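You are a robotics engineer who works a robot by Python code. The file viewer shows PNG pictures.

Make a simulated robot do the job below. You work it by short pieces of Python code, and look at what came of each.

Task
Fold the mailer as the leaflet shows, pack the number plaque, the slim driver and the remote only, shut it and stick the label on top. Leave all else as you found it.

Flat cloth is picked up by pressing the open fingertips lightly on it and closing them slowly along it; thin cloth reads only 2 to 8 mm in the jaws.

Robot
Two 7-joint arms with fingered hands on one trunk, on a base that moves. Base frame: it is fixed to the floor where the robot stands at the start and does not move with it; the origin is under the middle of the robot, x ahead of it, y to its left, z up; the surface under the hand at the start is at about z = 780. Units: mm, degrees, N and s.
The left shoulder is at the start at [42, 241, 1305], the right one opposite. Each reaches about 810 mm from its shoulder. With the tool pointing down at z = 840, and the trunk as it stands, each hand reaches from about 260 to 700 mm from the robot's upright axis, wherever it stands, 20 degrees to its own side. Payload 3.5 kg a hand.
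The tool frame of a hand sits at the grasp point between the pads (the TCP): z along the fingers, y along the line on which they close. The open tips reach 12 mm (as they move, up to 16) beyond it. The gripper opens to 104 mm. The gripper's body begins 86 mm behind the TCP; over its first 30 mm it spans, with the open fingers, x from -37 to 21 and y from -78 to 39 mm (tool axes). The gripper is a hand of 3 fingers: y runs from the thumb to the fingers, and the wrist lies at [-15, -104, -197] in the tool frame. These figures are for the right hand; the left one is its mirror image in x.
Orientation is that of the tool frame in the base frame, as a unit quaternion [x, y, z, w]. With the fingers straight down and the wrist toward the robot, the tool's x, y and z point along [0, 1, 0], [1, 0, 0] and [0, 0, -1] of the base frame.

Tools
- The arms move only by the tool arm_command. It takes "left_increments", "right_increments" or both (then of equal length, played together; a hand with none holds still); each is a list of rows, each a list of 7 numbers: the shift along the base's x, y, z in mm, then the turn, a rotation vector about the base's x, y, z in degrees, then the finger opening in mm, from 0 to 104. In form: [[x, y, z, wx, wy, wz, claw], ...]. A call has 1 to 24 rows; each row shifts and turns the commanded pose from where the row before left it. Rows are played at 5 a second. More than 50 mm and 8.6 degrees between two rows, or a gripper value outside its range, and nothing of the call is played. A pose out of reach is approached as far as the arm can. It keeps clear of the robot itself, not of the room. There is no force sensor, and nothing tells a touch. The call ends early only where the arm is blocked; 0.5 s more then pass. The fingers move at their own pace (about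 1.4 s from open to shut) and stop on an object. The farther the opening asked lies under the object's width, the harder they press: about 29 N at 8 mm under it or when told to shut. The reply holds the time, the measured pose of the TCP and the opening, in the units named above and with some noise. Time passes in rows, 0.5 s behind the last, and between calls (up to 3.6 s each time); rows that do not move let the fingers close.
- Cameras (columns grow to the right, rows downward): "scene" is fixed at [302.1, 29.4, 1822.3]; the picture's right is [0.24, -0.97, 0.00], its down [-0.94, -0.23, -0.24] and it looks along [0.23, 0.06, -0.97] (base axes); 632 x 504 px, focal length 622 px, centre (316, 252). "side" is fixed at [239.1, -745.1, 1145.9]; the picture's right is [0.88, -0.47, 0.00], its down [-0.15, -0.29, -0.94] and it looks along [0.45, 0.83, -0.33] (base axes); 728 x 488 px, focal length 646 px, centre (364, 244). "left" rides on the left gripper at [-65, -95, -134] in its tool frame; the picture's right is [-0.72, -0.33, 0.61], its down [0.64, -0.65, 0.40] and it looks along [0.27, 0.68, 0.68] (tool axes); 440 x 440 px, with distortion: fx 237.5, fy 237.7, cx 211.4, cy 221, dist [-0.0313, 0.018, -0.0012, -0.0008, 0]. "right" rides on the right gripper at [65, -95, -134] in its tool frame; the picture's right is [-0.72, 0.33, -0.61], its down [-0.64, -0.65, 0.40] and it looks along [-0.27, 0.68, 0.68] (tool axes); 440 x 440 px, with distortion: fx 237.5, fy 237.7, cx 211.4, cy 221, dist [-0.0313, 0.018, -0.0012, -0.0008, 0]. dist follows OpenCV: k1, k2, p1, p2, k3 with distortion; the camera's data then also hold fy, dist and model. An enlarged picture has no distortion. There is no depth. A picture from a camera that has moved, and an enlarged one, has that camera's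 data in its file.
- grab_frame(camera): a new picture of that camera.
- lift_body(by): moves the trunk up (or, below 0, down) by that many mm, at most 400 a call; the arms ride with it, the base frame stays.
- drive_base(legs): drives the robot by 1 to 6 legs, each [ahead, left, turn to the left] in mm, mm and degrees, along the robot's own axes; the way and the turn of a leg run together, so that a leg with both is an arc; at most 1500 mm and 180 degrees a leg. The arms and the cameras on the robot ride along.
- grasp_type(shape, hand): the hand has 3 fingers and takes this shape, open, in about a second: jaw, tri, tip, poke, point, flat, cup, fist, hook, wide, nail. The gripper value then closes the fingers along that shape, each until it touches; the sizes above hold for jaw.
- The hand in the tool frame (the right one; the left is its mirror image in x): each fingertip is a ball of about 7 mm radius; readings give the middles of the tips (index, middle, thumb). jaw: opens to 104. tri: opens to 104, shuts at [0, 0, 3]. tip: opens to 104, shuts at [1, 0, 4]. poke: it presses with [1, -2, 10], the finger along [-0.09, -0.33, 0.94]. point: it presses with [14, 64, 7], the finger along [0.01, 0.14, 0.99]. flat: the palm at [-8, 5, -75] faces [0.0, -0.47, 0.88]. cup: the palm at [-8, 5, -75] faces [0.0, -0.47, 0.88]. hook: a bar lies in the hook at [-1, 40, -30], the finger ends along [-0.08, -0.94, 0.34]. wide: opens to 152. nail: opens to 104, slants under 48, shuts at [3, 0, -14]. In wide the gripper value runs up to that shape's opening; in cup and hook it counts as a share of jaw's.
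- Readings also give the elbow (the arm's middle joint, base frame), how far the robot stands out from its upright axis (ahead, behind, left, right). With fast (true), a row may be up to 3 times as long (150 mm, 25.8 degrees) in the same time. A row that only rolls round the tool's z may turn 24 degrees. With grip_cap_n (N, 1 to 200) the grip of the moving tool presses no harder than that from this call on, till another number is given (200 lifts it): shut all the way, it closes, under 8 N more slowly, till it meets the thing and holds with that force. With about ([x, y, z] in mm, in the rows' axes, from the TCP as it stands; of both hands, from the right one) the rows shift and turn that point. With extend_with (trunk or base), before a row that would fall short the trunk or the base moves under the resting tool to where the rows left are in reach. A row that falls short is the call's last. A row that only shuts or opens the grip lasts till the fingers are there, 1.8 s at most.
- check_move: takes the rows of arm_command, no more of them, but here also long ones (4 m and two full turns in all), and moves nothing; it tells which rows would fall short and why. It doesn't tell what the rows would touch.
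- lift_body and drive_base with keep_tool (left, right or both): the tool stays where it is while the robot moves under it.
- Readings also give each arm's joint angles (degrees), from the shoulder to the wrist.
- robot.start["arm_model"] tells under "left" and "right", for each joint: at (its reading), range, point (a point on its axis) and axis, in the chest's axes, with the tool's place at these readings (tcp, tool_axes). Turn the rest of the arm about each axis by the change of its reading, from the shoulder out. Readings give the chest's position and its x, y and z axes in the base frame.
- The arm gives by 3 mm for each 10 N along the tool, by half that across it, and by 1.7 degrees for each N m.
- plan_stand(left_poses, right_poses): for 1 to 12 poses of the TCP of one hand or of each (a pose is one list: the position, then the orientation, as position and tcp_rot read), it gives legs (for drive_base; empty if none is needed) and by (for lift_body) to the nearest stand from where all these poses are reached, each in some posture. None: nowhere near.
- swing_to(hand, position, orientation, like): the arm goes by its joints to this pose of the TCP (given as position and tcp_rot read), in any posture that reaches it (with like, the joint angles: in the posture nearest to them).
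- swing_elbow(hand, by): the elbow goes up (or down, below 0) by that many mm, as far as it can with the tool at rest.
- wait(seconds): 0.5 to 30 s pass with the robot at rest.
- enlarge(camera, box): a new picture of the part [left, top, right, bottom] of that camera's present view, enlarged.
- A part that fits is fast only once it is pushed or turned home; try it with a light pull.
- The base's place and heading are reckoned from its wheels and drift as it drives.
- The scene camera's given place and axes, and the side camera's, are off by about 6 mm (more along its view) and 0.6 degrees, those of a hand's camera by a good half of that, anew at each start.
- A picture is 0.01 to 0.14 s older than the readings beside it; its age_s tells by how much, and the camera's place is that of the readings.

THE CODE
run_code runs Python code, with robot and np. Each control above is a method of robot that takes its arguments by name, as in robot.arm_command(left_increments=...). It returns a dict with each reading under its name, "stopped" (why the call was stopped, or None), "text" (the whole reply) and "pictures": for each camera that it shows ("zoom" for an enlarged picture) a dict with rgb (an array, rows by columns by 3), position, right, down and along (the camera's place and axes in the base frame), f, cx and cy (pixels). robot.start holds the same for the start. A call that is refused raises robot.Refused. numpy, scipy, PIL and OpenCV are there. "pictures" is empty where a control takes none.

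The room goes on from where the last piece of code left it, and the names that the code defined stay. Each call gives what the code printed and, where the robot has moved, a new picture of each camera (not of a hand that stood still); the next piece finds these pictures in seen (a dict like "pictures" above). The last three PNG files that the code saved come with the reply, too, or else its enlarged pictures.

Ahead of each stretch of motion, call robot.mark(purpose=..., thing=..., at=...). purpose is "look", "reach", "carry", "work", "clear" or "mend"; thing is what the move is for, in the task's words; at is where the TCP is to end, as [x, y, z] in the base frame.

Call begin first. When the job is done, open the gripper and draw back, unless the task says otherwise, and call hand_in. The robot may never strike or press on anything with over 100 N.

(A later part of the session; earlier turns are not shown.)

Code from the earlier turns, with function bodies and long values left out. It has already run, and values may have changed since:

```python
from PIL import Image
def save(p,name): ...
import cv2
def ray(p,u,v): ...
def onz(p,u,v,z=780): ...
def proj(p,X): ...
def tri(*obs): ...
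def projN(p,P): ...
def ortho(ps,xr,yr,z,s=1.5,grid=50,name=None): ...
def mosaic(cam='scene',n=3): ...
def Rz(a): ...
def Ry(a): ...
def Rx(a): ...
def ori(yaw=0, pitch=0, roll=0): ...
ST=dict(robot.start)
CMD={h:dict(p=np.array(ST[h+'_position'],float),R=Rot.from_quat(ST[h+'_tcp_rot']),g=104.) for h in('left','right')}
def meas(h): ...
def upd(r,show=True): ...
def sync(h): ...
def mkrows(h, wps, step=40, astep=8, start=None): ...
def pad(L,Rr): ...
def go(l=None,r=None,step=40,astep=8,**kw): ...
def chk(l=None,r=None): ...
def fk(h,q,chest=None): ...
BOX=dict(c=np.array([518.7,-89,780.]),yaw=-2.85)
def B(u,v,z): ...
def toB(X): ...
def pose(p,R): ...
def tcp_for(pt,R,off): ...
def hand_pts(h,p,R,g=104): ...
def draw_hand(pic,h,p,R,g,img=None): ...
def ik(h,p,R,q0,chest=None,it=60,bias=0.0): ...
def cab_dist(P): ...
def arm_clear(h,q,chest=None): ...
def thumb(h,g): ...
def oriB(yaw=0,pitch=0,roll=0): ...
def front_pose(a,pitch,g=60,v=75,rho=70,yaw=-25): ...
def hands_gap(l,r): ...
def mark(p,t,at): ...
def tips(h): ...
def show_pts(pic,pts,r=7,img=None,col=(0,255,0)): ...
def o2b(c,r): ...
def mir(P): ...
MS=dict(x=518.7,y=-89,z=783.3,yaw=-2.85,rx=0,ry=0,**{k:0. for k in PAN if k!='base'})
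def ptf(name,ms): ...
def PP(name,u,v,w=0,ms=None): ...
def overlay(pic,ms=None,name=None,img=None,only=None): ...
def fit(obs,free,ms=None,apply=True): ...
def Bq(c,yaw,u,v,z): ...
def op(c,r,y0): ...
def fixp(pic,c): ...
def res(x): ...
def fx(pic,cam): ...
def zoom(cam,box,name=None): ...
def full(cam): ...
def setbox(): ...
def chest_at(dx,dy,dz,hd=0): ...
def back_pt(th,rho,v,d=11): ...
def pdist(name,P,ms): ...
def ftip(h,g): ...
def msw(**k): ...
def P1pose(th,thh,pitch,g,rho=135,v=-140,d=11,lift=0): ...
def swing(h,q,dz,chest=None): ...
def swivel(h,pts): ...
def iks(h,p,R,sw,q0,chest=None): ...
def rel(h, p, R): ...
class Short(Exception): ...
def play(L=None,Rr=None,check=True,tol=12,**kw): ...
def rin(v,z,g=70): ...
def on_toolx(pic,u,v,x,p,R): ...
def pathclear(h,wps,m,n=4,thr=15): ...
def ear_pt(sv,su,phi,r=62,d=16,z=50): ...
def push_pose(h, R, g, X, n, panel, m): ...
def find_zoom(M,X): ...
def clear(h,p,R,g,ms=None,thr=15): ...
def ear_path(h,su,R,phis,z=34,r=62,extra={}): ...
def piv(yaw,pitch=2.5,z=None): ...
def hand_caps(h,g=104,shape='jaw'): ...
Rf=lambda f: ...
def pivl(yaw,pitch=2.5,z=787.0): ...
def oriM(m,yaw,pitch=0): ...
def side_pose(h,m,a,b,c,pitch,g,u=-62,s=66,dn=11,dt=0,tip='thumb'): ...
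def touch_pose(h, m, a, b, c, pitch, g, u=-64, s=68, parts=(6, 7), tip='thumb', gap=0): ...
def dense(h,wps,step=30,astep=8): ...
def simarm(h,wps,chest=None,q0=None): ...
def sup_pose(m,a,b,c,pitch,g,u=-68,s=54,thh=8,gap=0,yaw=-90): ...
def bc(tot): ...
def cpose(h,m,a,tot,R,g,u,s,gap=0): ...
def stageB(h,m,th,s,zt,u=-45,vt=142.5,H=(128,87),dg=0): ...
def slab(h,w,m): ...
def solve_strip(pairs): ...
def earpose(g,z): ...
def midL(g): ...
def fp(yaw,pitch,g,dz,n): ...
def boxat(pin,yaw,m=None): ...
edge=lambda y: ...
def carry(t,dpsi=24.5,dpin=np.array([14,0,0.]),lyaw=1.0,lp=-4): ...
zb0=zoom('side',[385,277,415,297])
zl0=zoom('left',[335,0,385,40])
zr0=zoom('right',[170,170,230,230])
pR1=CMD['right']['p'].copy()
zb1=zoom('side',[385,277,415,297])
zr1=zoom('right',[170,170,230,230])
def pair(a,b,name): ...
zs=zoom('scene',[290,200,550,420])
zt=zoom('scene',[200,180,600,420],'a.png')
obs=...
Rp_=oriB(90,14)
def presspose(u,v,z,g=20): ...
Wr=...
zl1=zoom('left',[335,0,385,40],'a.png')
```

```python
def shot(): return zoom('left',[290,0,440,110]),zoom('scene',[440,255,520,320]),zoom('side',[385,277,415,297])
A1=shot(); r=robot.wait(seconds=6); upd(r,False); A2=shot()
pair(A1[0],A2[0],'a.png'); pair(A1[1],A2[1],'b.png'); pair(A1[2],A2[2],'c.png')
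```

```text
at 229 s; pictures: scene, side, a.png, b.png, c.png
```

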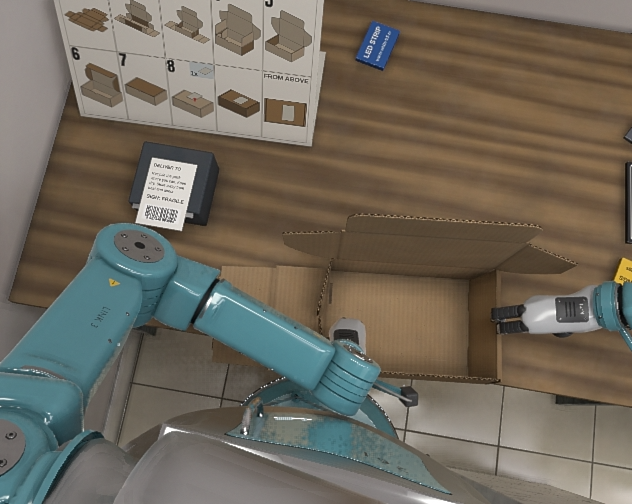

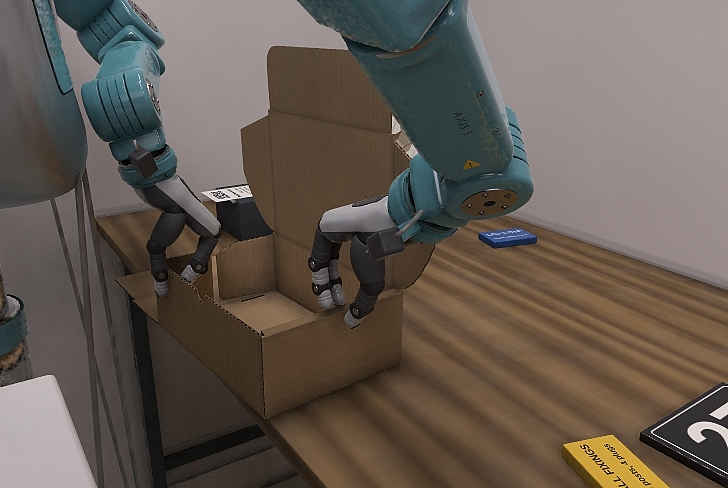

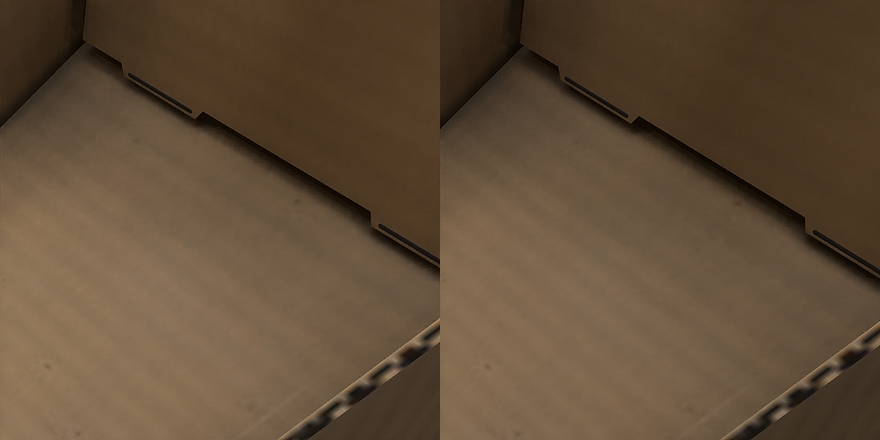

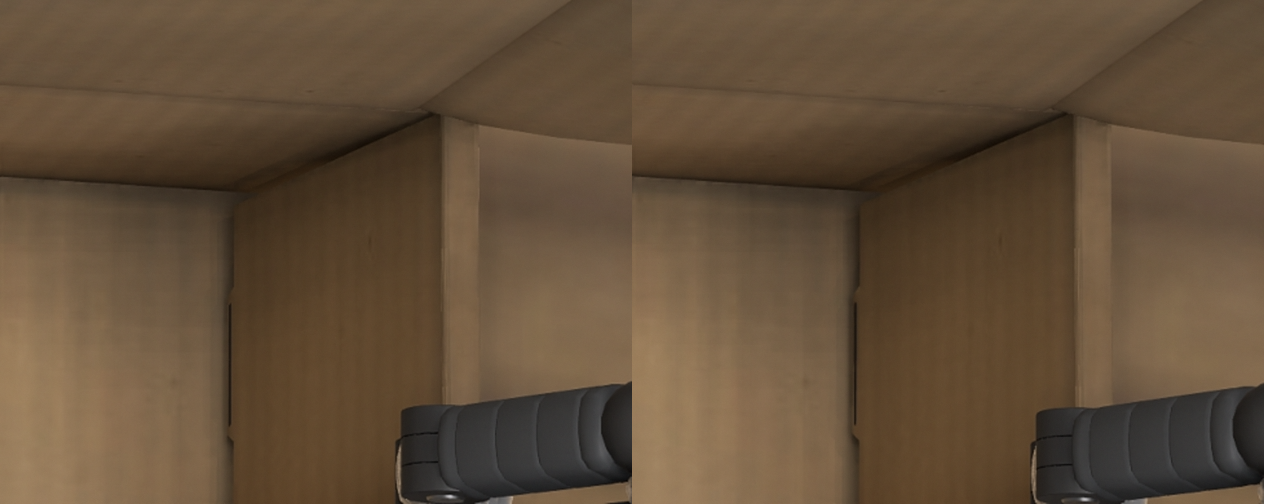

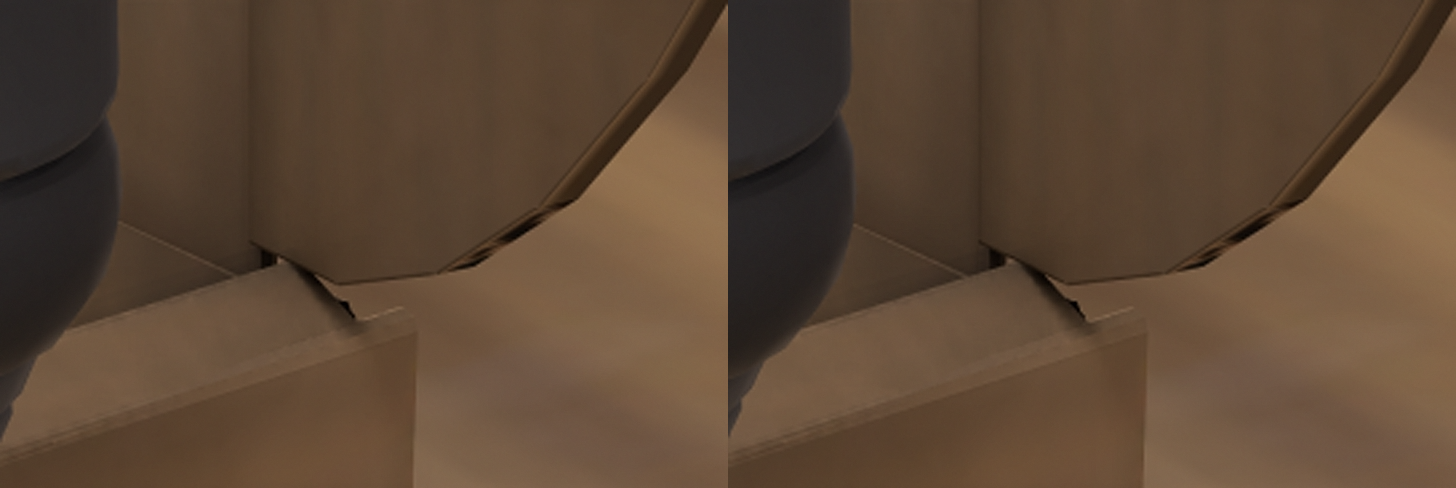

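```python
s=A2[1]; print(np.round(toB(onz(s,228,240,788)),1),np.round(toB(onz(s,443,125,870.5)),1),np.round(toB(onz(s,443,400,870.5)),1),np.round(toB(onz(s,478,400,868.5)),1))
MS.update(stripR=70,innerR=94,earFL=83,earBL=80); M2=dict(MS)
RHp=(B(-42,-130,27),oriB(90,-3),5)
for yw,pt,u in [(-90,14,35),(-80,14,35),(-70,14,35),(-90,5,35),(-90,14,20)]:
    R=oriB(yw,pt); w=(B(u,-127.5,97)-R.apply(ftip('left',20)),R,20)
    print(yw,pt,u,np.round(w[0]),hands_gap(w,RHp),clear('left',*w,M2,20))
    Wl=[(B(-84,97,105),None,40),(B(-20,20,135),oriB(-45,0),20),w]
    simarm('left',Wl); x=robot.check_move(left_increments=mkrows('left',Wl,1e4,170)); print(x['text'][:300])
```

```text
[  68.8 -104.9    8. ] [  78.  -128.4   90.5] [  21.9 -127.2   90.5] [  22.6 -134.7   88.5]
-90 14 35 [ 522. -187.  876.] (29, 2, 9) tuck/wrist+_10 lid/wrist+_9 stripR/m3-_6 stripR/i3-_6 tuck/ring+_5 lid/ring+_5 innerR/i3+_3
left [366.1  -7.6 885. ] res 0.0 [  49   11 -103  112   30  -95  119] elbow [ 399.9  274.  1137. ] cab 328
left [444.3 -70.2 915. ] res 0.0 [  65    7 -115  109   16  -72   91] elbow [ 447.5  253.4 1198. ] cab 333
left [ 521.8 -187.2  876.3] res 0.3 [  69   -9 -126   63   15   -3   69] elbow [ 448.7  173.1 1216.6] cab 342
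left hand would fall short: row 2 (row 2: the arm would meet the robot's body; short by 89.0 mm and 43.0 degrees; another posture of the arm reaches the last pose; with extend_with the robot looks for a place from which the rows are in reach)
left fingertips at the last pose, as now bent (base frame
-80 14 35 [ 519. -189.  876.] (30, 2, 9) stripR/m3-_7 stripR/i3-_6 innerR/m3+_4 innerR/i3+_2 sideR/i3+0 sideR/m3+2 earBR/m3+8
left [366.1  -7.6 885. ] res 0.0 [  49   11 -103  112   30  -95  119] elbow [ 399.9  274.  1137. ] cab 328
left [444.3 -70.2 915. ] res 0.0 [  65    7 -115  109   16  -72   91] elbow [ 447.5  253.4 1198. ] cab 333
left [ 519.  -188.5  876.3] res 0.3 [  66   -6 -120   69    9  -17   74] elbow [ 442.7  184.1 1200.2] cab 333
left hand would fall short: row 2 (row 2: the arm would meet the robot's body; short by 89.0 mm and 43.0 degrees; another posture of the arm reaches the last pose; with extend_with the robot looks for a place from which the rows are in reach)
left fingertips at the last pose, as now bent (base frame
-70 14 35 [ 516. -190.  876.] (24, 8, 9) stripR/m3-_6 stripR/i3-_5 innerR/m3+_4 innerR/i3+_1 sideR/i3+_0 sideR/m3+3 earBR/i3+8
left [366.1  -7.6 885. ] res 0.0 [  49   11 -103  112   30  -95  119] elbow [ 399.9  274.  1137. ] cab 328
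left [444.3 -70.2 915. ] res 0.0 [  65    7 -115  109   16  -72   91] elbow [ 447.5  253.4 1198. ] cab 333
left [ 516.5 -190.2  876.3] res 0.2 [  62   -6 -117   72    4  -30   80] elbow [ 434.8  183.8 1187.2] cab 312
left hand would fall short: row 2 (row 2: the arm would meet the robot's body; short by 89.0 mm and 43.0 degrees; another posture of the arm reaches the last pose; with extend_with the robot looks for a place from which the rows are in reach)
left fingertips at the last pose, as now bent (base frame
-90 5 35 [ 522. -187.  879.] (28, 2, 9) tuck/wrist+_10 stripR/i3-_6 stripR/m3-_6 tuck/ring+_6 lid/ring+_5 innerR/i3+_3 innerR/m3+_3
left [366.1  -7.6 885. ] res 0.0 [  49   11 -103  112   30  -95  119] elbow [ 399.9  274.  1137. ] cab 328
left [444.3 -70.2 915. ] res 0.0 [  65    7 -115  109   16  -72   91] elbow [ 447.5  253.4 1198. ] cab 333
left [ 521.8 -187.3  879. ] res 0.2 [  80  -20 -143   61   52   -1   55] elbow [ 449.5  120.1 1266.3] cab 340
left hand would fall short: row 2 (row 2: the arm would meet the robot's body; short by 89.0 mm and 43.0 degrees; another posture of the arm reaches the last pose; with extend_with the robot looks for a place from which the rows are in reach)
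left fingertips at the last pose, as now bent (base frame
-90 14 20 [ 507. -190.  876.] (14, 2, 9) stripR/m3-_6 stripR/i3-_6 innerR/i3+_3 innerR/m3+_3 sideR/i3+1 sideR/m3+1 tuck/wrist+5
left [366.1  -7.6 885. ] res 0.0 [  49   11 -103  112   30  -95  119] elbow [ 399.9  274.  1137. ] cab 328
left [444.3 -70.2 915. ] res 0.0 [  65    7 -115  109   16  -72   91] elbow [ 447.5  253.4 1198. ] cab 333
left [ 507.1 -190.2  876.3] res 0.2 [  69   -8 -125   66   13   -6   69] elbow [ 447.8  176.1 1213.2] cab 340
left hand would fall short: row 2 (row 2: the arm would meet the robot's body; short by 89.0 mm and 43.0 degrees; another posture of the arm reaches the last pose; with extend_with the robot looks for a place from which the rows are in reach)
left fingertips at the last pose, as now bent (base frame
at 229 s; pictures: scene, side
```

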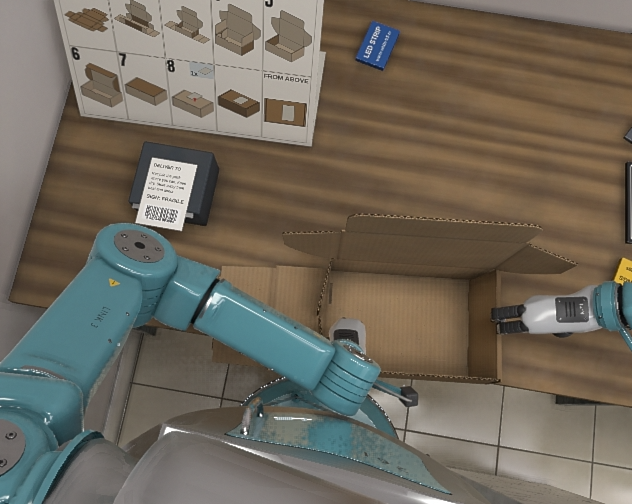

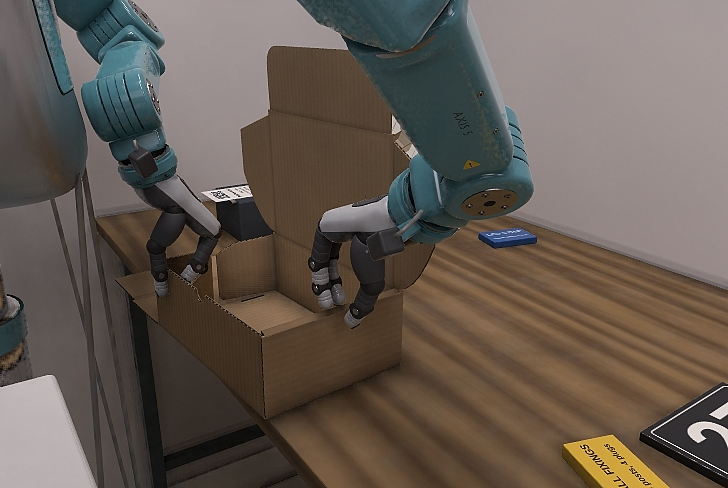

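```python
Wr=[(B(-18,-122,104),oriB(90,10),70,2),(B(-22,-121,60),oriB(90,6),70),(B(-24,-123,32),oriB(90,6),60,2),(B(-24,-129,32),oriB(90,7),22,3)]
mark('mend','mailer: right inner wall',Wr[-1][0])
r=go(r=Wr,tol=16); r=go(r=[(None,None,0)],tol=16)
print([np.round(toB(x),1) for x in tips('right')],ST['right_fingertips'])
def shot(): return zoom('left',[330,0,390,40]),zoom('side',[385,277,415,297])
A1=shot(); save(A1[0],'a.png'); save(A1[1],'b.png')
```

```text
left t 232.3 [372.8  -6.5 839.6] err [ 0.8 -1.8 -0.4] rot [ 0.1 -1.3  0.1] g 2.8 q [  47   11 -107  104   25  -88  118]
right t 232.3 [ 470.3 -218.5  811. ] err [ 0.1 -1.5 -1. ] rot [ 0.1  0.7 -0. ] g 22.2 q [  50   48  -97   76  130  -44 -109]
left t 233.8 [372.7  -6.  839.7] err [ 0.7 -1.3 -0.3] rot [ 0.1 -1.3 -0.1] g 2.8 q [  47   11 -107  104   25  -88  118]
right t 233.8 [ 472.1 -219.4  811. ] err [ 1.9 -2.4 -1. ] rot [ 0.1  0.7 -0.1] g 8.1 q [  50   48  -97   76  130  -44 -109]
[array([ -32.9, -121.3,   28.8]), array([ -11.3, -121.3,   29. ]), array([ -22.8, -138.2,   27.7])] [[10.3, 10.0, 3.6], [-11.3, 10.1, 3.2], [0.2, -6.8, 2.5]]
at 234 s; pictures: scene, right, side, a.png, b.png
```

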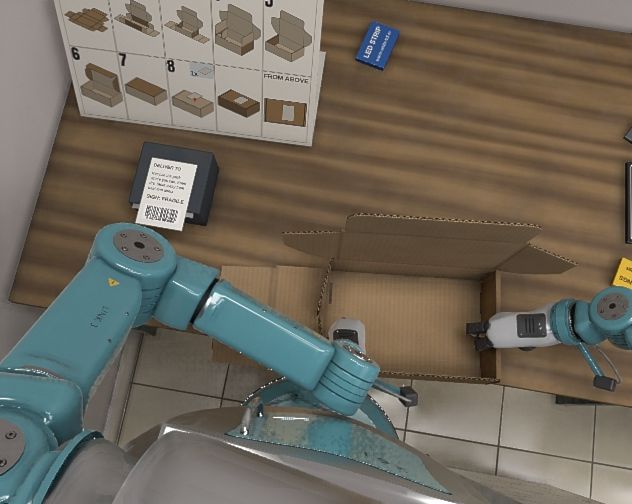

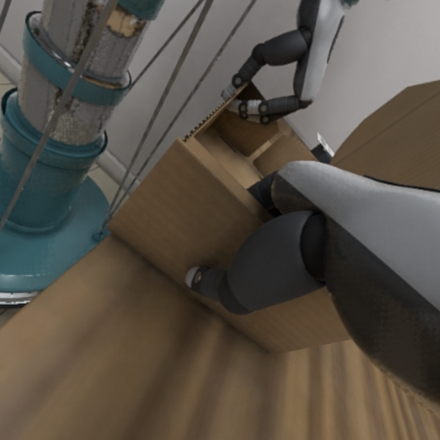

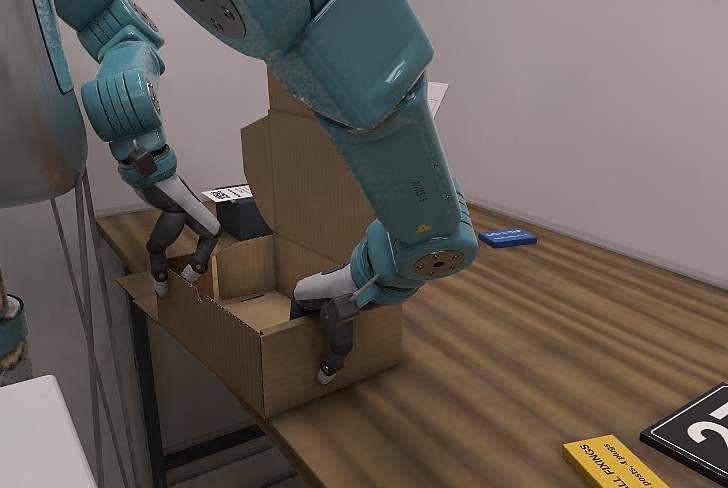

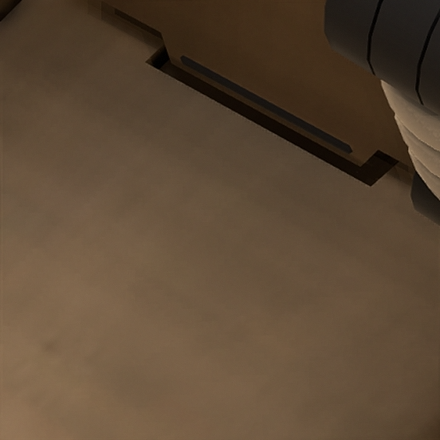

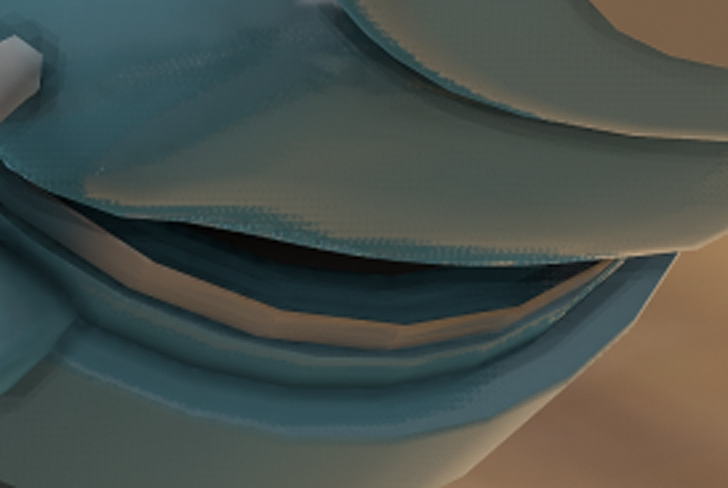

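```python
def shot(): return zoom('left',[330,0,390,40]),zoom('side',[255,318,285,338])
A1=shot()
pR1=CMD['right']['p'].copy()
mark('work','mailer: right tabs into slots',pR1+[0,0,-16])
r=go(r=[(pR1+[-4,-2.5,-17],oriB(90,-10),0,8)],tol=22)
print(ST['right_fingertips'])
A2=shot(); r=robot.wait(seconds=6); upd(r); A3=shot()
def trio(ps,name): Image.fromarray(np.hstack([a['rgb'] for a in ps]).astype(np.uint8)).save(name)
trio([A1[0],A2[0],A3[0]],'a.png'); trio([A1[1],A2[1],A3[1]],'b.png'); zb=zoom('side',[385,277,415,297],'c.png')
```

```text
left t 235.9 [372.9  -6.3 840.2] err [ 0.9 -1.6  0.2] rot [-0.  -1.5  0.1] g 3.4 q [  47   11 -107  104   25  -88  118]
right t 235.9 [ 471.1 -215.6  807.6] err [ 4.9  3.9 12.6] rot [ 0.8  0.6 -0.6] g 8.7 q [  65   44 -118   88  104  -29  -74]
[[10.2, 8.8, 1.9], [-11.2, 9.4, 1.4], [1.8, -9.0, 3.0]]
left t 241.9 [372.7  -6.3 840.5] err [ 0.7 -1.6  0.5] rot [-0.  -1.5  0. ] g 2.7 q [  47   11 -107  104   25  -89  118]
right t 241.9 [ 471.  -215.6  807.6] err [ 4.8  3.9 12.6] rot [ 0.7  0.6 -0.6] g 8.7 q [  65   44 -118   88  104  -29  -74]
at 242 s; pictures: scene, right, side, a.png, c.png
```

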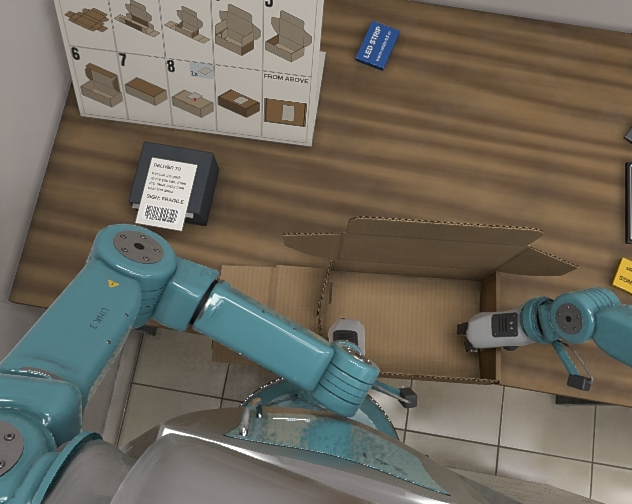

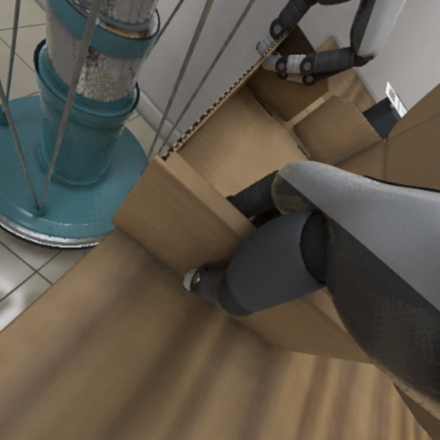

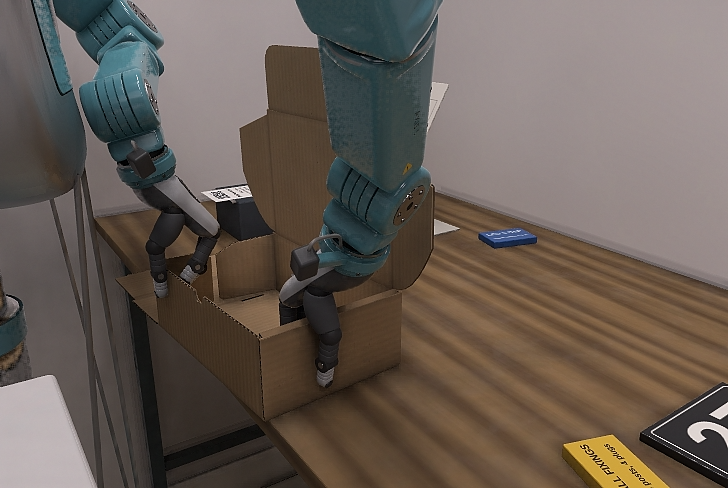

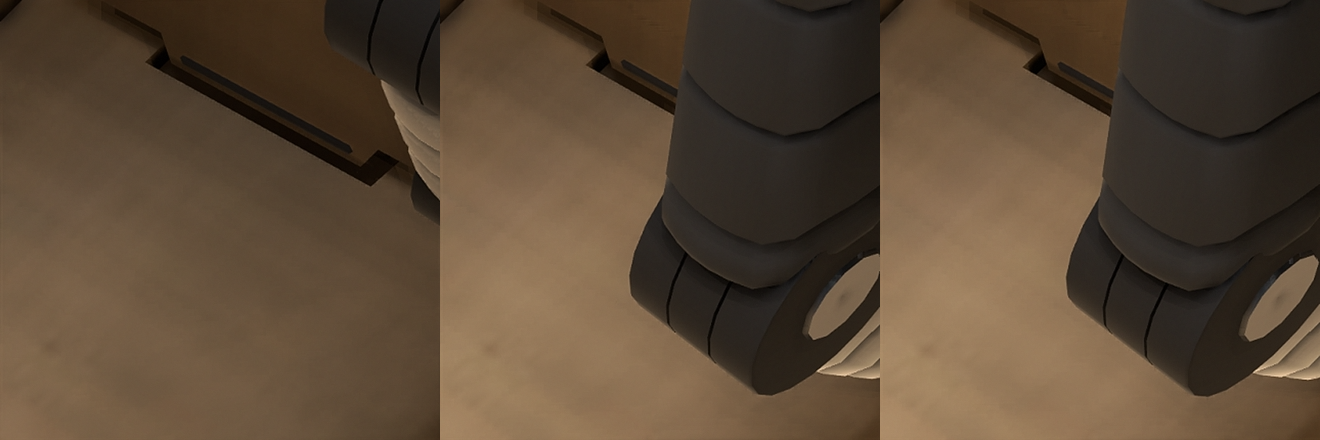

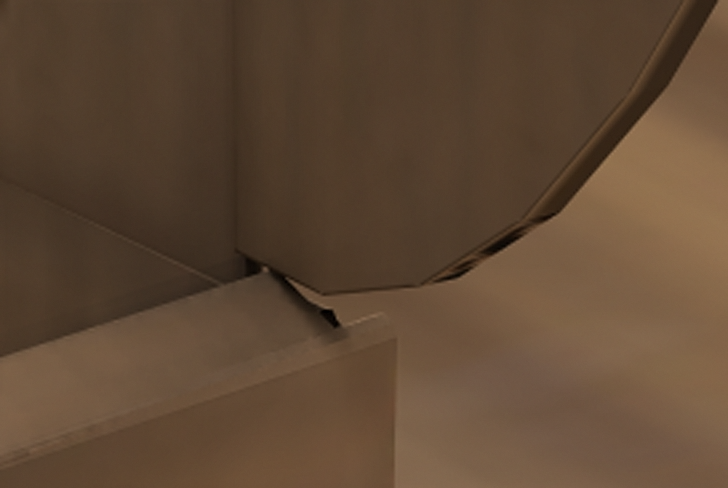

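```python
za=zoom('left',[335,0,365,24],'a.png'); zb=zoom('scene',[468,280,496,310],'b.png'); zc=zoom('right',[140,130,200,190],'c.png')
```

```text
at 242 s; pictures: a.png, b.png, c.png
```

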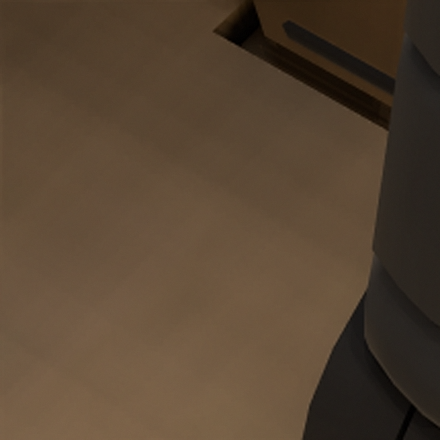

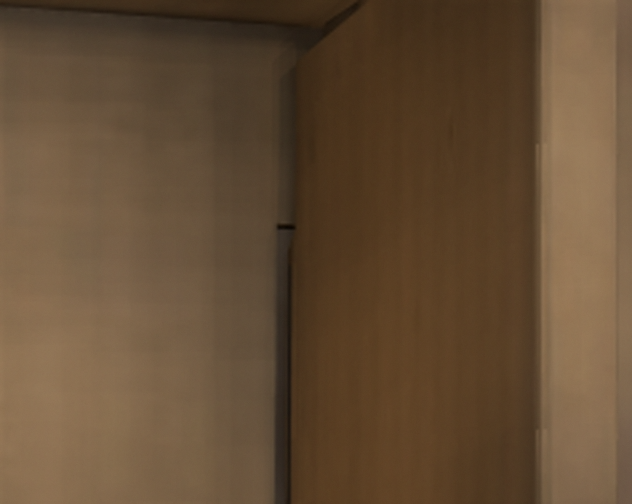

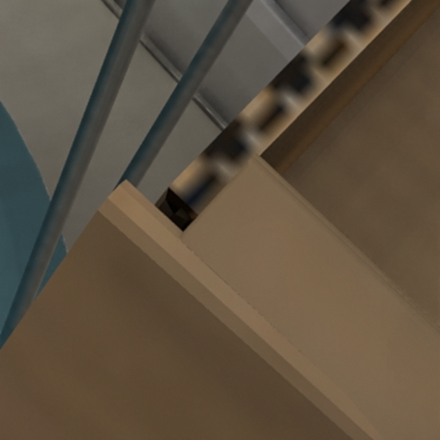

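```python
r=go(r=[(pR1+[0,0,-4],oriB(90,-8),20,2),(pR1+[0,0,5],oriB(90,12),20,3)],tol=22); r=go(r=[(None,None,0)],tol=22)
pR2=CMD['right']['p'].copy(); nv=Rz(BOX['yaw']).apply([0,1,0])
r=go(r=[(pR2+[-1,0,-6]-4*nv,oriB(90,8),0,2),(pR2+[-4,0,-14]-8*nv,oriB(90,-4),0,4),(pR2+[-6,0,-19.5]-9.5*nv,oriB(90,-11),0,4)],tol=25)
print(ST['right_fingertips'],[np.round(toB(x),1) for x in tips('right')])
A3=shot(); save(A3[0],'a.png'); zb=zoom('side',[385,277,415,297],'c.png')
```

```text
left t 243.3 [372.5  -6.7 840.9] err [ 0.5 -2.   0.9] rot [ 0.  -1.4 -0.1] g 2.9 q [  47   11 -106  104   25  -89  118]
right t 243.3 [ 469.9 -218.1  815.2] err [-0.3 -1.1 -1.8] rot [0.2 1.  0.1] g 19.7 q [  47   48  -93   72  136  -49 -116]
left t 244.7 [373.   -5.9 839.1] err [ 1.  -1.2 -0.9] rot [ 0.3 -1.3 -0.1] g 2.5 q [  47   11 -107  104   25  -89  118]
right t 244.7 [ 471.3 -219.6  815.8] err [ 1.1 -2.6 -1.2] rot [-0.1  0.8  0.2] g 9.9 q [  47   48  -93   72  135  -49 -116]
left t 247.2 [371.8  -6.7 838.8] err [-0.2 -2.  -1.2] rot [ 0.1 -1.6  0.1] g 3.1 q [  47   11 -107  103   25  -88  118]
right t 247.2 [ 469.9 -219.3  810.2] err [ 3.8  7.  12.7] rot [ 1.2  0.4 -0.3] g 12.1 q [  66   44 -120   89  104  -28  -73]
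[[3.3, 11.2, 0.6], [-11.8, 11.4, 1.6], [-0.9, -6.8, 1.7]] [array([ -28. , -120.2,   27.7]), array([ -12.9, -120.3,   26.7]), array([ -23.9, -138.2,   29.7])]
at 247 s; pictures: scene, right, side, a.png, c.png
```

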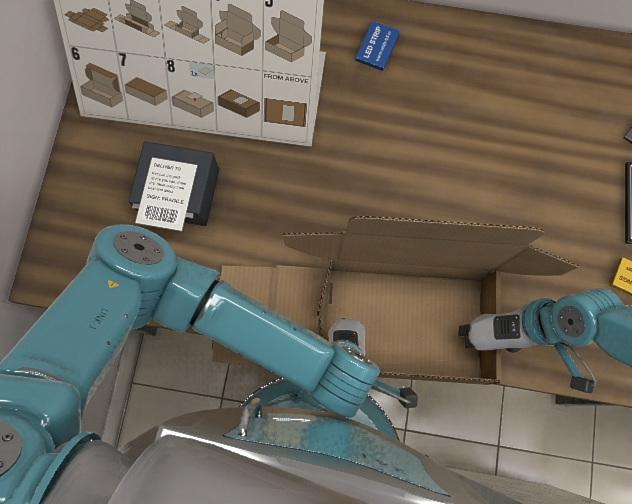

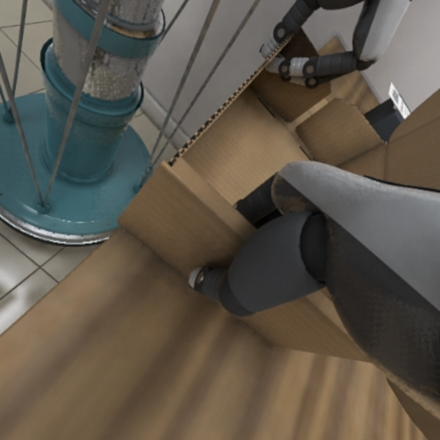

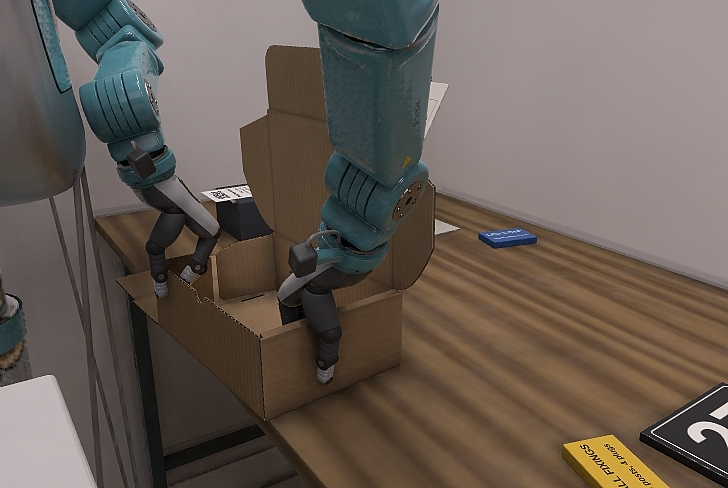

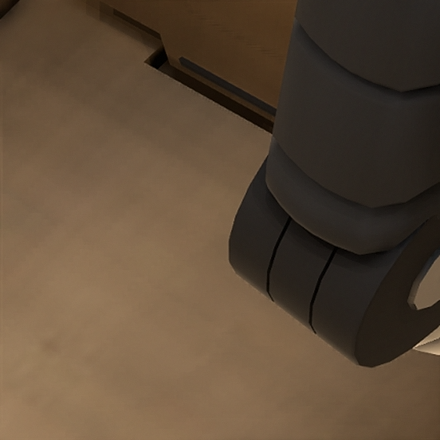

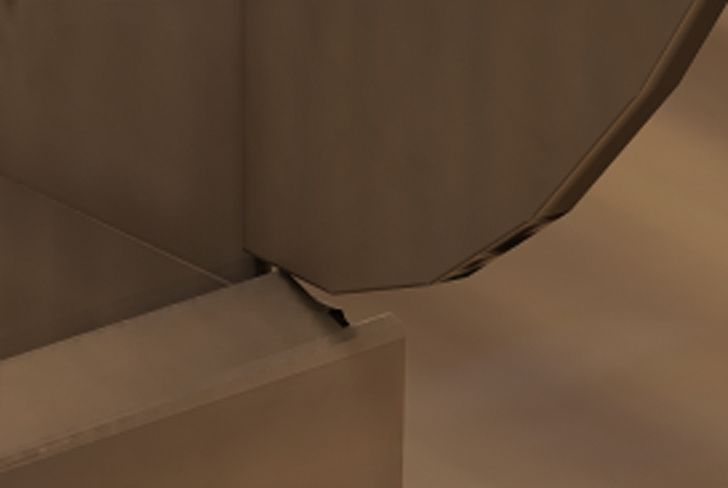

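```python
def tabshot():
    return zoom('left',[338,0,378,34])
def tabmeas(p,show=None):
    g=p['rgb'].astype(float).mean(2); g=cv2.GaussianBlur(g,(0,0),1.0); return g
T0=[tabshot() for i in range(3)]; save(T0[0],'a.png')
```

```text
at 247 s; pictures: a.png
```

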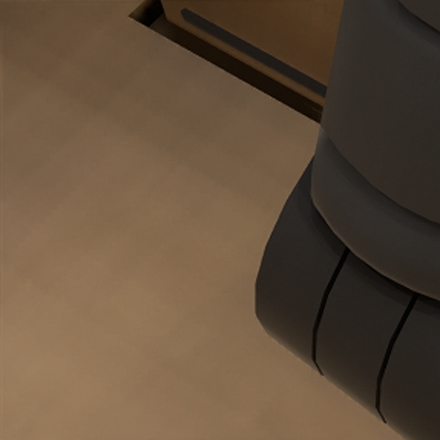

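```python
def tabh(p,x0=200,x1=300):
    im=p['rgb'].astype(float); out=[]
    for x in range(x0,x1,4):
        col=im[:200,x-1:x+2].mean(1); g=col.mean(1); rb=col[:,0]-col[:,2]
        gs=np.convolve(g,[.25,.5,.25],'same'); d=np.diff(gs); d[:3]=0; d[-3:]=0; e=d.argmax(); w=d[e-2:e+3].clip(0); ye=(np.arange(e-2,e+3)*w).sum()/w.sum()
        lo=max(0,e-50); seg=np.clip(16-rb[lo:e-14],0,None)*(g[lo:e-14]>25)
        if seg.sum()>0: out.append(ye-(np.arange(lo,e-14)*seg).sum()/seg.sum())
    return round(float(np.median(out)),2)
print([tabh(p) for p in T0])
pc=CMD['right']['p'].copy()
for dz,dv,pt in [(7,4,-9),(13,7.5,-6)]:
    r=go(r=[(pc+[dz*.3,0,dz]+dv*nv,oriB(90,pt),0,2)],tol=25); T=[tabshot() for i in range(3)]; print(ST['right_fingertips'],[tabh(p) for p in T])
save(T[0],'a.png')
```

```text
[34.79, 35.14, 34.77]
left t 248.0 [371.8  -6.8 839. ] err [-0.2 -2.1 -1. ] rot [ 0.1 -1.6  0.1] g 3.1 q [  47   11 -107  104   25  -88  118]
right t 248.0 [ 468.7 -221.1  811.3] err [1.3 1.3 6.8] rot [ 0.6  0.6 -0.3] g 11.8 q [  65   45 -118   88  107  -29  -77]
[[2.6, 11.2, 1.7], [-11.8, 11.4, 1.6], [-0.9, -6.8, 1.7]] [34.4, 34.88, 28.98]
left t 248.8 [372.2  -6.7 839.1] err [ 0.2 -2.  -0.9] rot [ 0.1 -1.6  0.1] g 3.0 q [  47   11 -107  104   25  -88  118]
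right t 248.8 [ 467.7 -217.9  812.6] err [-0.8  1.1  2.1] rot [ 0.3  0.4 -0.1] g 11.1 q [  62   46 -114   87  111  -31  -84]
[[2.6, 11.2, 1.7], [-12.1, 12.0, 3.1], [-0.9, -6.8, 1.7]] [28.77, 29.21, 29.31]
at 249 s; pictures: scene, right, side, a.png
```

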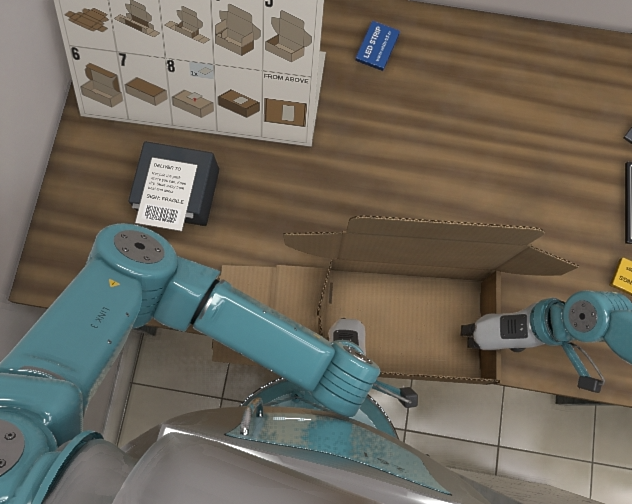

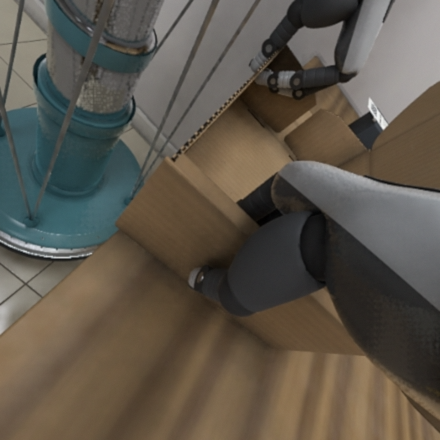

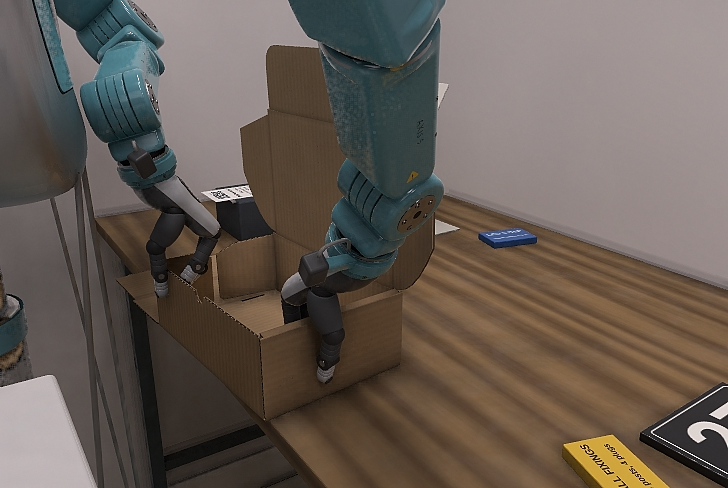

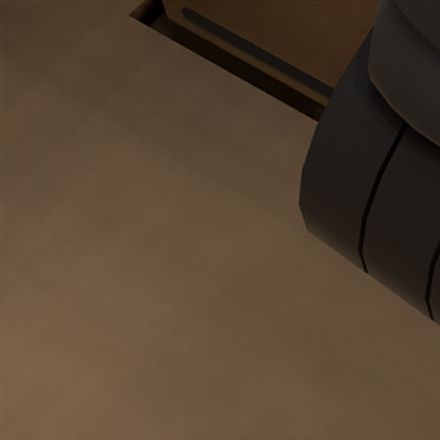

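```python
def tabh(p,x0=200,x1=290,dbg=False):
    im=cv2.GaussianBlur(p['rgb'].astype(np.float32),(0,0),1.0); out=[]
    for x in range(x0,x1,3):
        col=im[:200,x]; g=col.mean(1); ch=(col[:,0]-col[:,2])/(col[:,0]+col[:,2]+1)
        d=np.diff(g); d[:3]=0; d[-3:]=0; e=d.argmax(); w=d[e-2:e+3].clip(0); ye=(np.arange(e-2,e+3)*w).sum()/w.sum()
        lo=max(0,e-52); c=ch[lo:e-22]; seg=np.clip((c.min()+np.median(ch[max(0,lo-8):lo+3]))/2-c,0,None)
        if seg.sum()>0: out.append(ye-(np.arange(lo,e-22)*seg).sum()/seg.sum())
    return round(float(np.median(out)),2)
print([tabh(p) for p in T0],[tabh(p) for p in T])
for p in (T0[0],T[0]):
    col=cv2.GaussianBlur(p['rgb'].astype(np.float32),(0,0),1.0)[20:100:2,240]; print(np.round(col.mean(1)).astype(int)); print(np.round(100*(col[:,0]-col[:,2])/(col[:,0]+col[:,2])).astype(int))
```

```text
[34.67, 34.72, 34.7] [35.35, 35.3, 35.35]
[49 50 50 50 50 51 51 52 53 41 28 27 27 26 27 32 45 51 52 47 33 17 15 15
 15 15 15 15 15 28 68 80 81 81 82 82 83 83 83 82]
[43 42 42 43 42 42 43 43 38 29 18 15 17 18 21 27 34 42 43 43 47 64 58 58
 58 56 58 60 62 43 25 25 25 25 25 24 24 25 25 24]
[37 37 37 38 38 38 39 40 33 20 19 19 18 19 23 32 38 39 38 28 13 10 11 10
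 10 10 11 10 12 37 60 63 63 63 64 64 64 64 63 63]
[47 46 45 45 45 45 46 41 34 24 17 18 21 24 29 35 42 45 45 48 67 64 60 68
 67 62 63 66 60 30 25 26 26 26 26 26 26 26 25 25]
at 249 s; pictures: none, as the robot has not moved
```

```python
za=zoom('left',[332,0,372,30],'a.png'); zb=zoom('scene',[472,282,494,302],'b.png')
X=onz(T[0],129,17,783.3); p0_=proj(T[0],X)
for nm,d in (('u',[1,0,0]),('v',[0,-1,0]),('z',[0,0,1])): print(nm,np.round(proj(T[0],X+Rz(BOX['yaw']).apply(d))-p0_,2),np.round(proj(zb,X+Rz(BOX['yaw']).apply(d))-proj(zb,X),2))
print(toB(X),proj(zb,X))
im=zb['rgb'].astype(float); print(np.round(im[400:480,200:330:3].mean(0)).astype(int).T)
```

```text
u [-8.9 -4.7] [-0.1 -9.3]
v [ 10.8 -10.7] [9.4 0.5]
z [  0.7 -11.9] [ 2.5 -1.6]
[  59.  -126.7    3.3] [282.9 264.7]
[[114 112 112 111 111 110 109 108 107 107 107 107 107 106 105 104 104 101
   99  98  94  79  48  51  47  41  41  75  75  78  82  81  81  84  85  85
   87  90  91  92  91  91  92  93]
 [ 92  90  90  89  89  89  88  87  86  86  86  86  86  86  85  85  84  81
   80  79  77  65  39  42  37  31  31  53  51  55  58  57  57  58  59  59
   61  63  64  64  63  63  64  65]
 [ 67  66  66  66  66  65  65  64  63  64  64  64  64  64  63  63  63  61
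   60  59  58  51  32  34  28  21  20  33  29  31  33  33  32  33  33  33
   35  36  36  36  36  36  37  37]]
at 249 s; pictures: a.png, b.png
```

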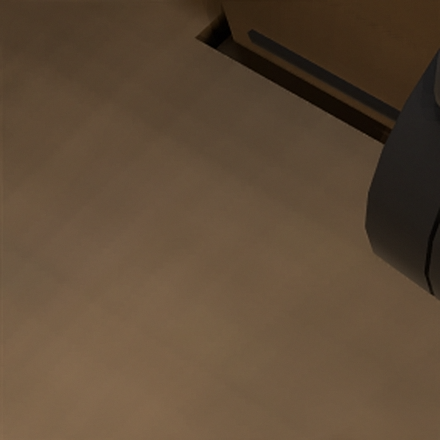

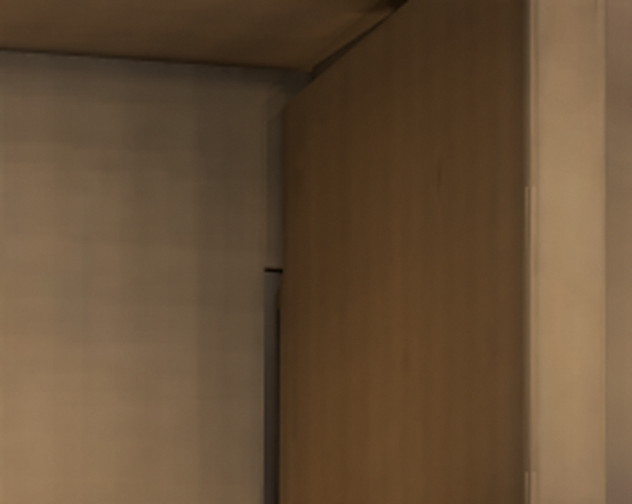

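```python
RHp=(meas('right')[0],meas('right')[1],5); MS.update(stripR=72,innerR=108); M2=dict(MS)
def lpress(yw,pt,u,v,z,g=20): R=oriB(yw,pt); return (B(u,v,z)-R.apply(ftip('left',g)),R,g)
for yw,pt,u in [(-80,20,42),(-78,14,42)]:
    w=lpress(yw,pt,u,-127,106)
    Wl=[(B(-82,97,108),oriB(0,-25),40),(B(-25,45,125),oriB(-35,-24),20),(B(20,-30,125),oriB(-65,-10),20),(B(35,-85,118),oriB(yw,pt-8),20),w]
    print(yw,pt,[hands_gap(x,RHp) for x in Wl]); pathclear('left',Wl,M2,3,10)
    simarm('left',Wl); x=robot.check_move(left_increments=mkrows('left',Wl,1e4,170)); print(x['text'][:260])
```

```text
-80 20 [(162, 2, 9), (88, 2, 9), (33, 1, 9), (22, 1, 9), (20, 2, 9)]
   [-79.  98.  76.] front/t3-5 front/t2-7
   [  36. -102.  108.] stripR/i3-7 stripR/m3-9 innerR/i3-9 innerR/m3-10
   [  37. -111.  103.] stripR/m3-2 stripR/i3-3 innerR/m3+5 innerR/i3+6 sideR/i3+9 sideR/m3+10
left [368.1  -7.2 888. ] res 0.0 [  50   13 -102  111   33  -93  116] elbow [ 402.9  279.1 1142.8] cab 332
left [434.3 -46.7 905. ] res 0.0 [  62    6 -103   98   45  -77   78] elbow [ 442.7  245.3 1191.1] cab 344
left [ 493.5 -111.2  905. ] res 0.0 [  66    1 -106   86   43  -54   49] elbow [ 451.8  217.1 1209. ] cab 350
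left [ 519.2 -162.1  898. ] res 0.0 [  61    3 -106   79   28  -25   42] elbow [ 437.2  228.7 1182.8] cab 354
left [ 525.8 -186.8  883.5] res 0.0 [  52    1 -100   70   16  -16   42] elbow [ 410.4  218.4 1148.5] cab 347
every row is in reach
left fingertips at the last pose, as now bent (base frame): [[521.0, -190.0, 881.0], [536.0, -185.0, 883.0], [521.0, -176.0, 876.0]]
-78 14 [(162, 2, 9), (88, 2, 9), (33, 1, 9), (23, 1, 9), (20, 2, 9)]
   [-79.  98.  76.] front/t3-5 front/t2-7
   [  36. -102.  110.] stripR/i3-7 stripR/m3-8 innerR/i3-9 innerR/m3-9
   [  36. -111.  105.] stripR/m3-2 stripR/i3-3 innerR/m3+5 innerR/i3+6 sideR/i3+9 sideR/m3+10
left [368.1  -7.2 888. ] res 0.0 [  50   13 -102  111   33  -93  116] elbow [ 402.9  279.1 1142.8] cab 332
left [434.3 -46.7 905. ] res 0.0 [  62    6 -103   98   45  -77   78] elbow [ 442.7  245.3 1191.1] cab 344
left [ 493.5 -111.2  905. ] res 0.0 [  66    1 -106   86   43  -54   49] elbow [ 451.8  217.1 1209. ] cab 350
left [ 519.2 -162.1  898. ] res 0.1 [  63    0 -107   77   36  -31   39] elbow [ 443.2  211.8 1194.4] cab 352
left [ 525.2 -186.9  885.3] res 0.0 [  56   -1 -103   71   24  -23   41] elbow [ 421.8  205.3 1164.3] cab 339
every row is in reach
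left fingertips at the last pose, as now bent (base frame): [[521.0, -190.0, 883.0], [535.0, -185.0, 884.0], [520.0, -176.0, 880.0]]
at 249 s; pictures: scene, side
```

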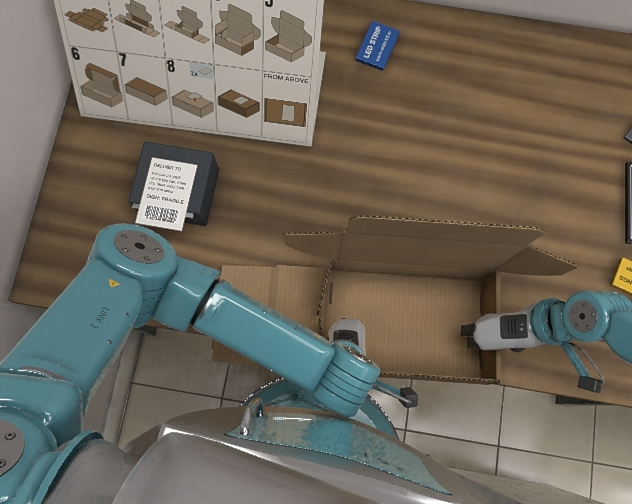

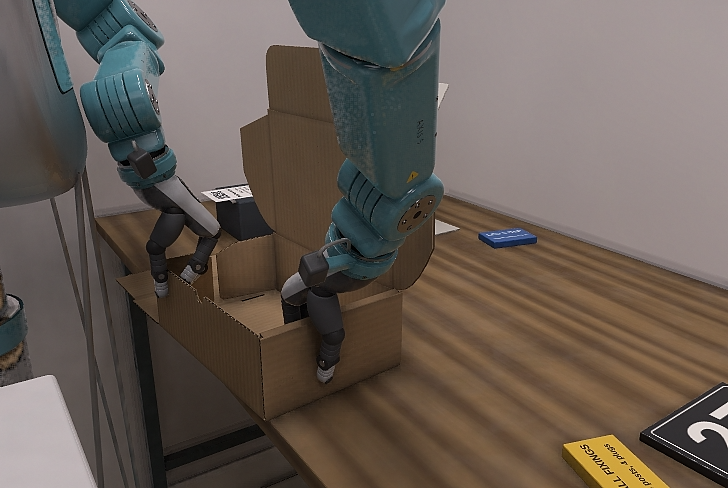

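```python
w=lpress(-80,15,42,-126.5,105)
Wl=[(None,None,40),(B(-82,97,110),oriB(0,-25),40,2),(B(-25,45,127),oriB(-35,-24),20),(B(20,-30,127),oriB(-65,-10),20),(B(35,-85,120),oriB(-80,7),20),w+(2,)]
mark('reach','mailer: right wall top',w[0])
r=go(l=Wl,tol=16)
print([np.round(toB(x),1) for x in tips('left')],ST['left_fingertips'])
za=zoom('left',[130,130,370,370],'a.png'); zb=zoom('side',[330,240,430,320],'b.png'); zc=zoom('scene',[440,250,520,320],'c.png')
```

```text
left t 254.1 [ 525.1 -188.7  884.1] err [-0.5 -2.6  0.1] rot [-0.8  0.  -0.1] g 18.3 q [  56   -1 -103   70   25  -20   38]
right t 254.1 [ 469.6 -219.1  812.2] err [ 1.1 -0.1  1.7] rot [ 0.4  0.5 -0.2] g 10.8 q [  62   47 -114   87  111  -31  -83]
[array([  32.7, -129.7,  104.9]), array([  50.3, -128.5,  105.1]), array([ 32.7, -95.9,  95.9])] [[-5.8, 16.3, 3.8], [11.8, 18.1, 4.0], [0.1, -18.2, 3.4]]
at 254 s; pictures: scene, left, side, a.png, b.png, c.png
```

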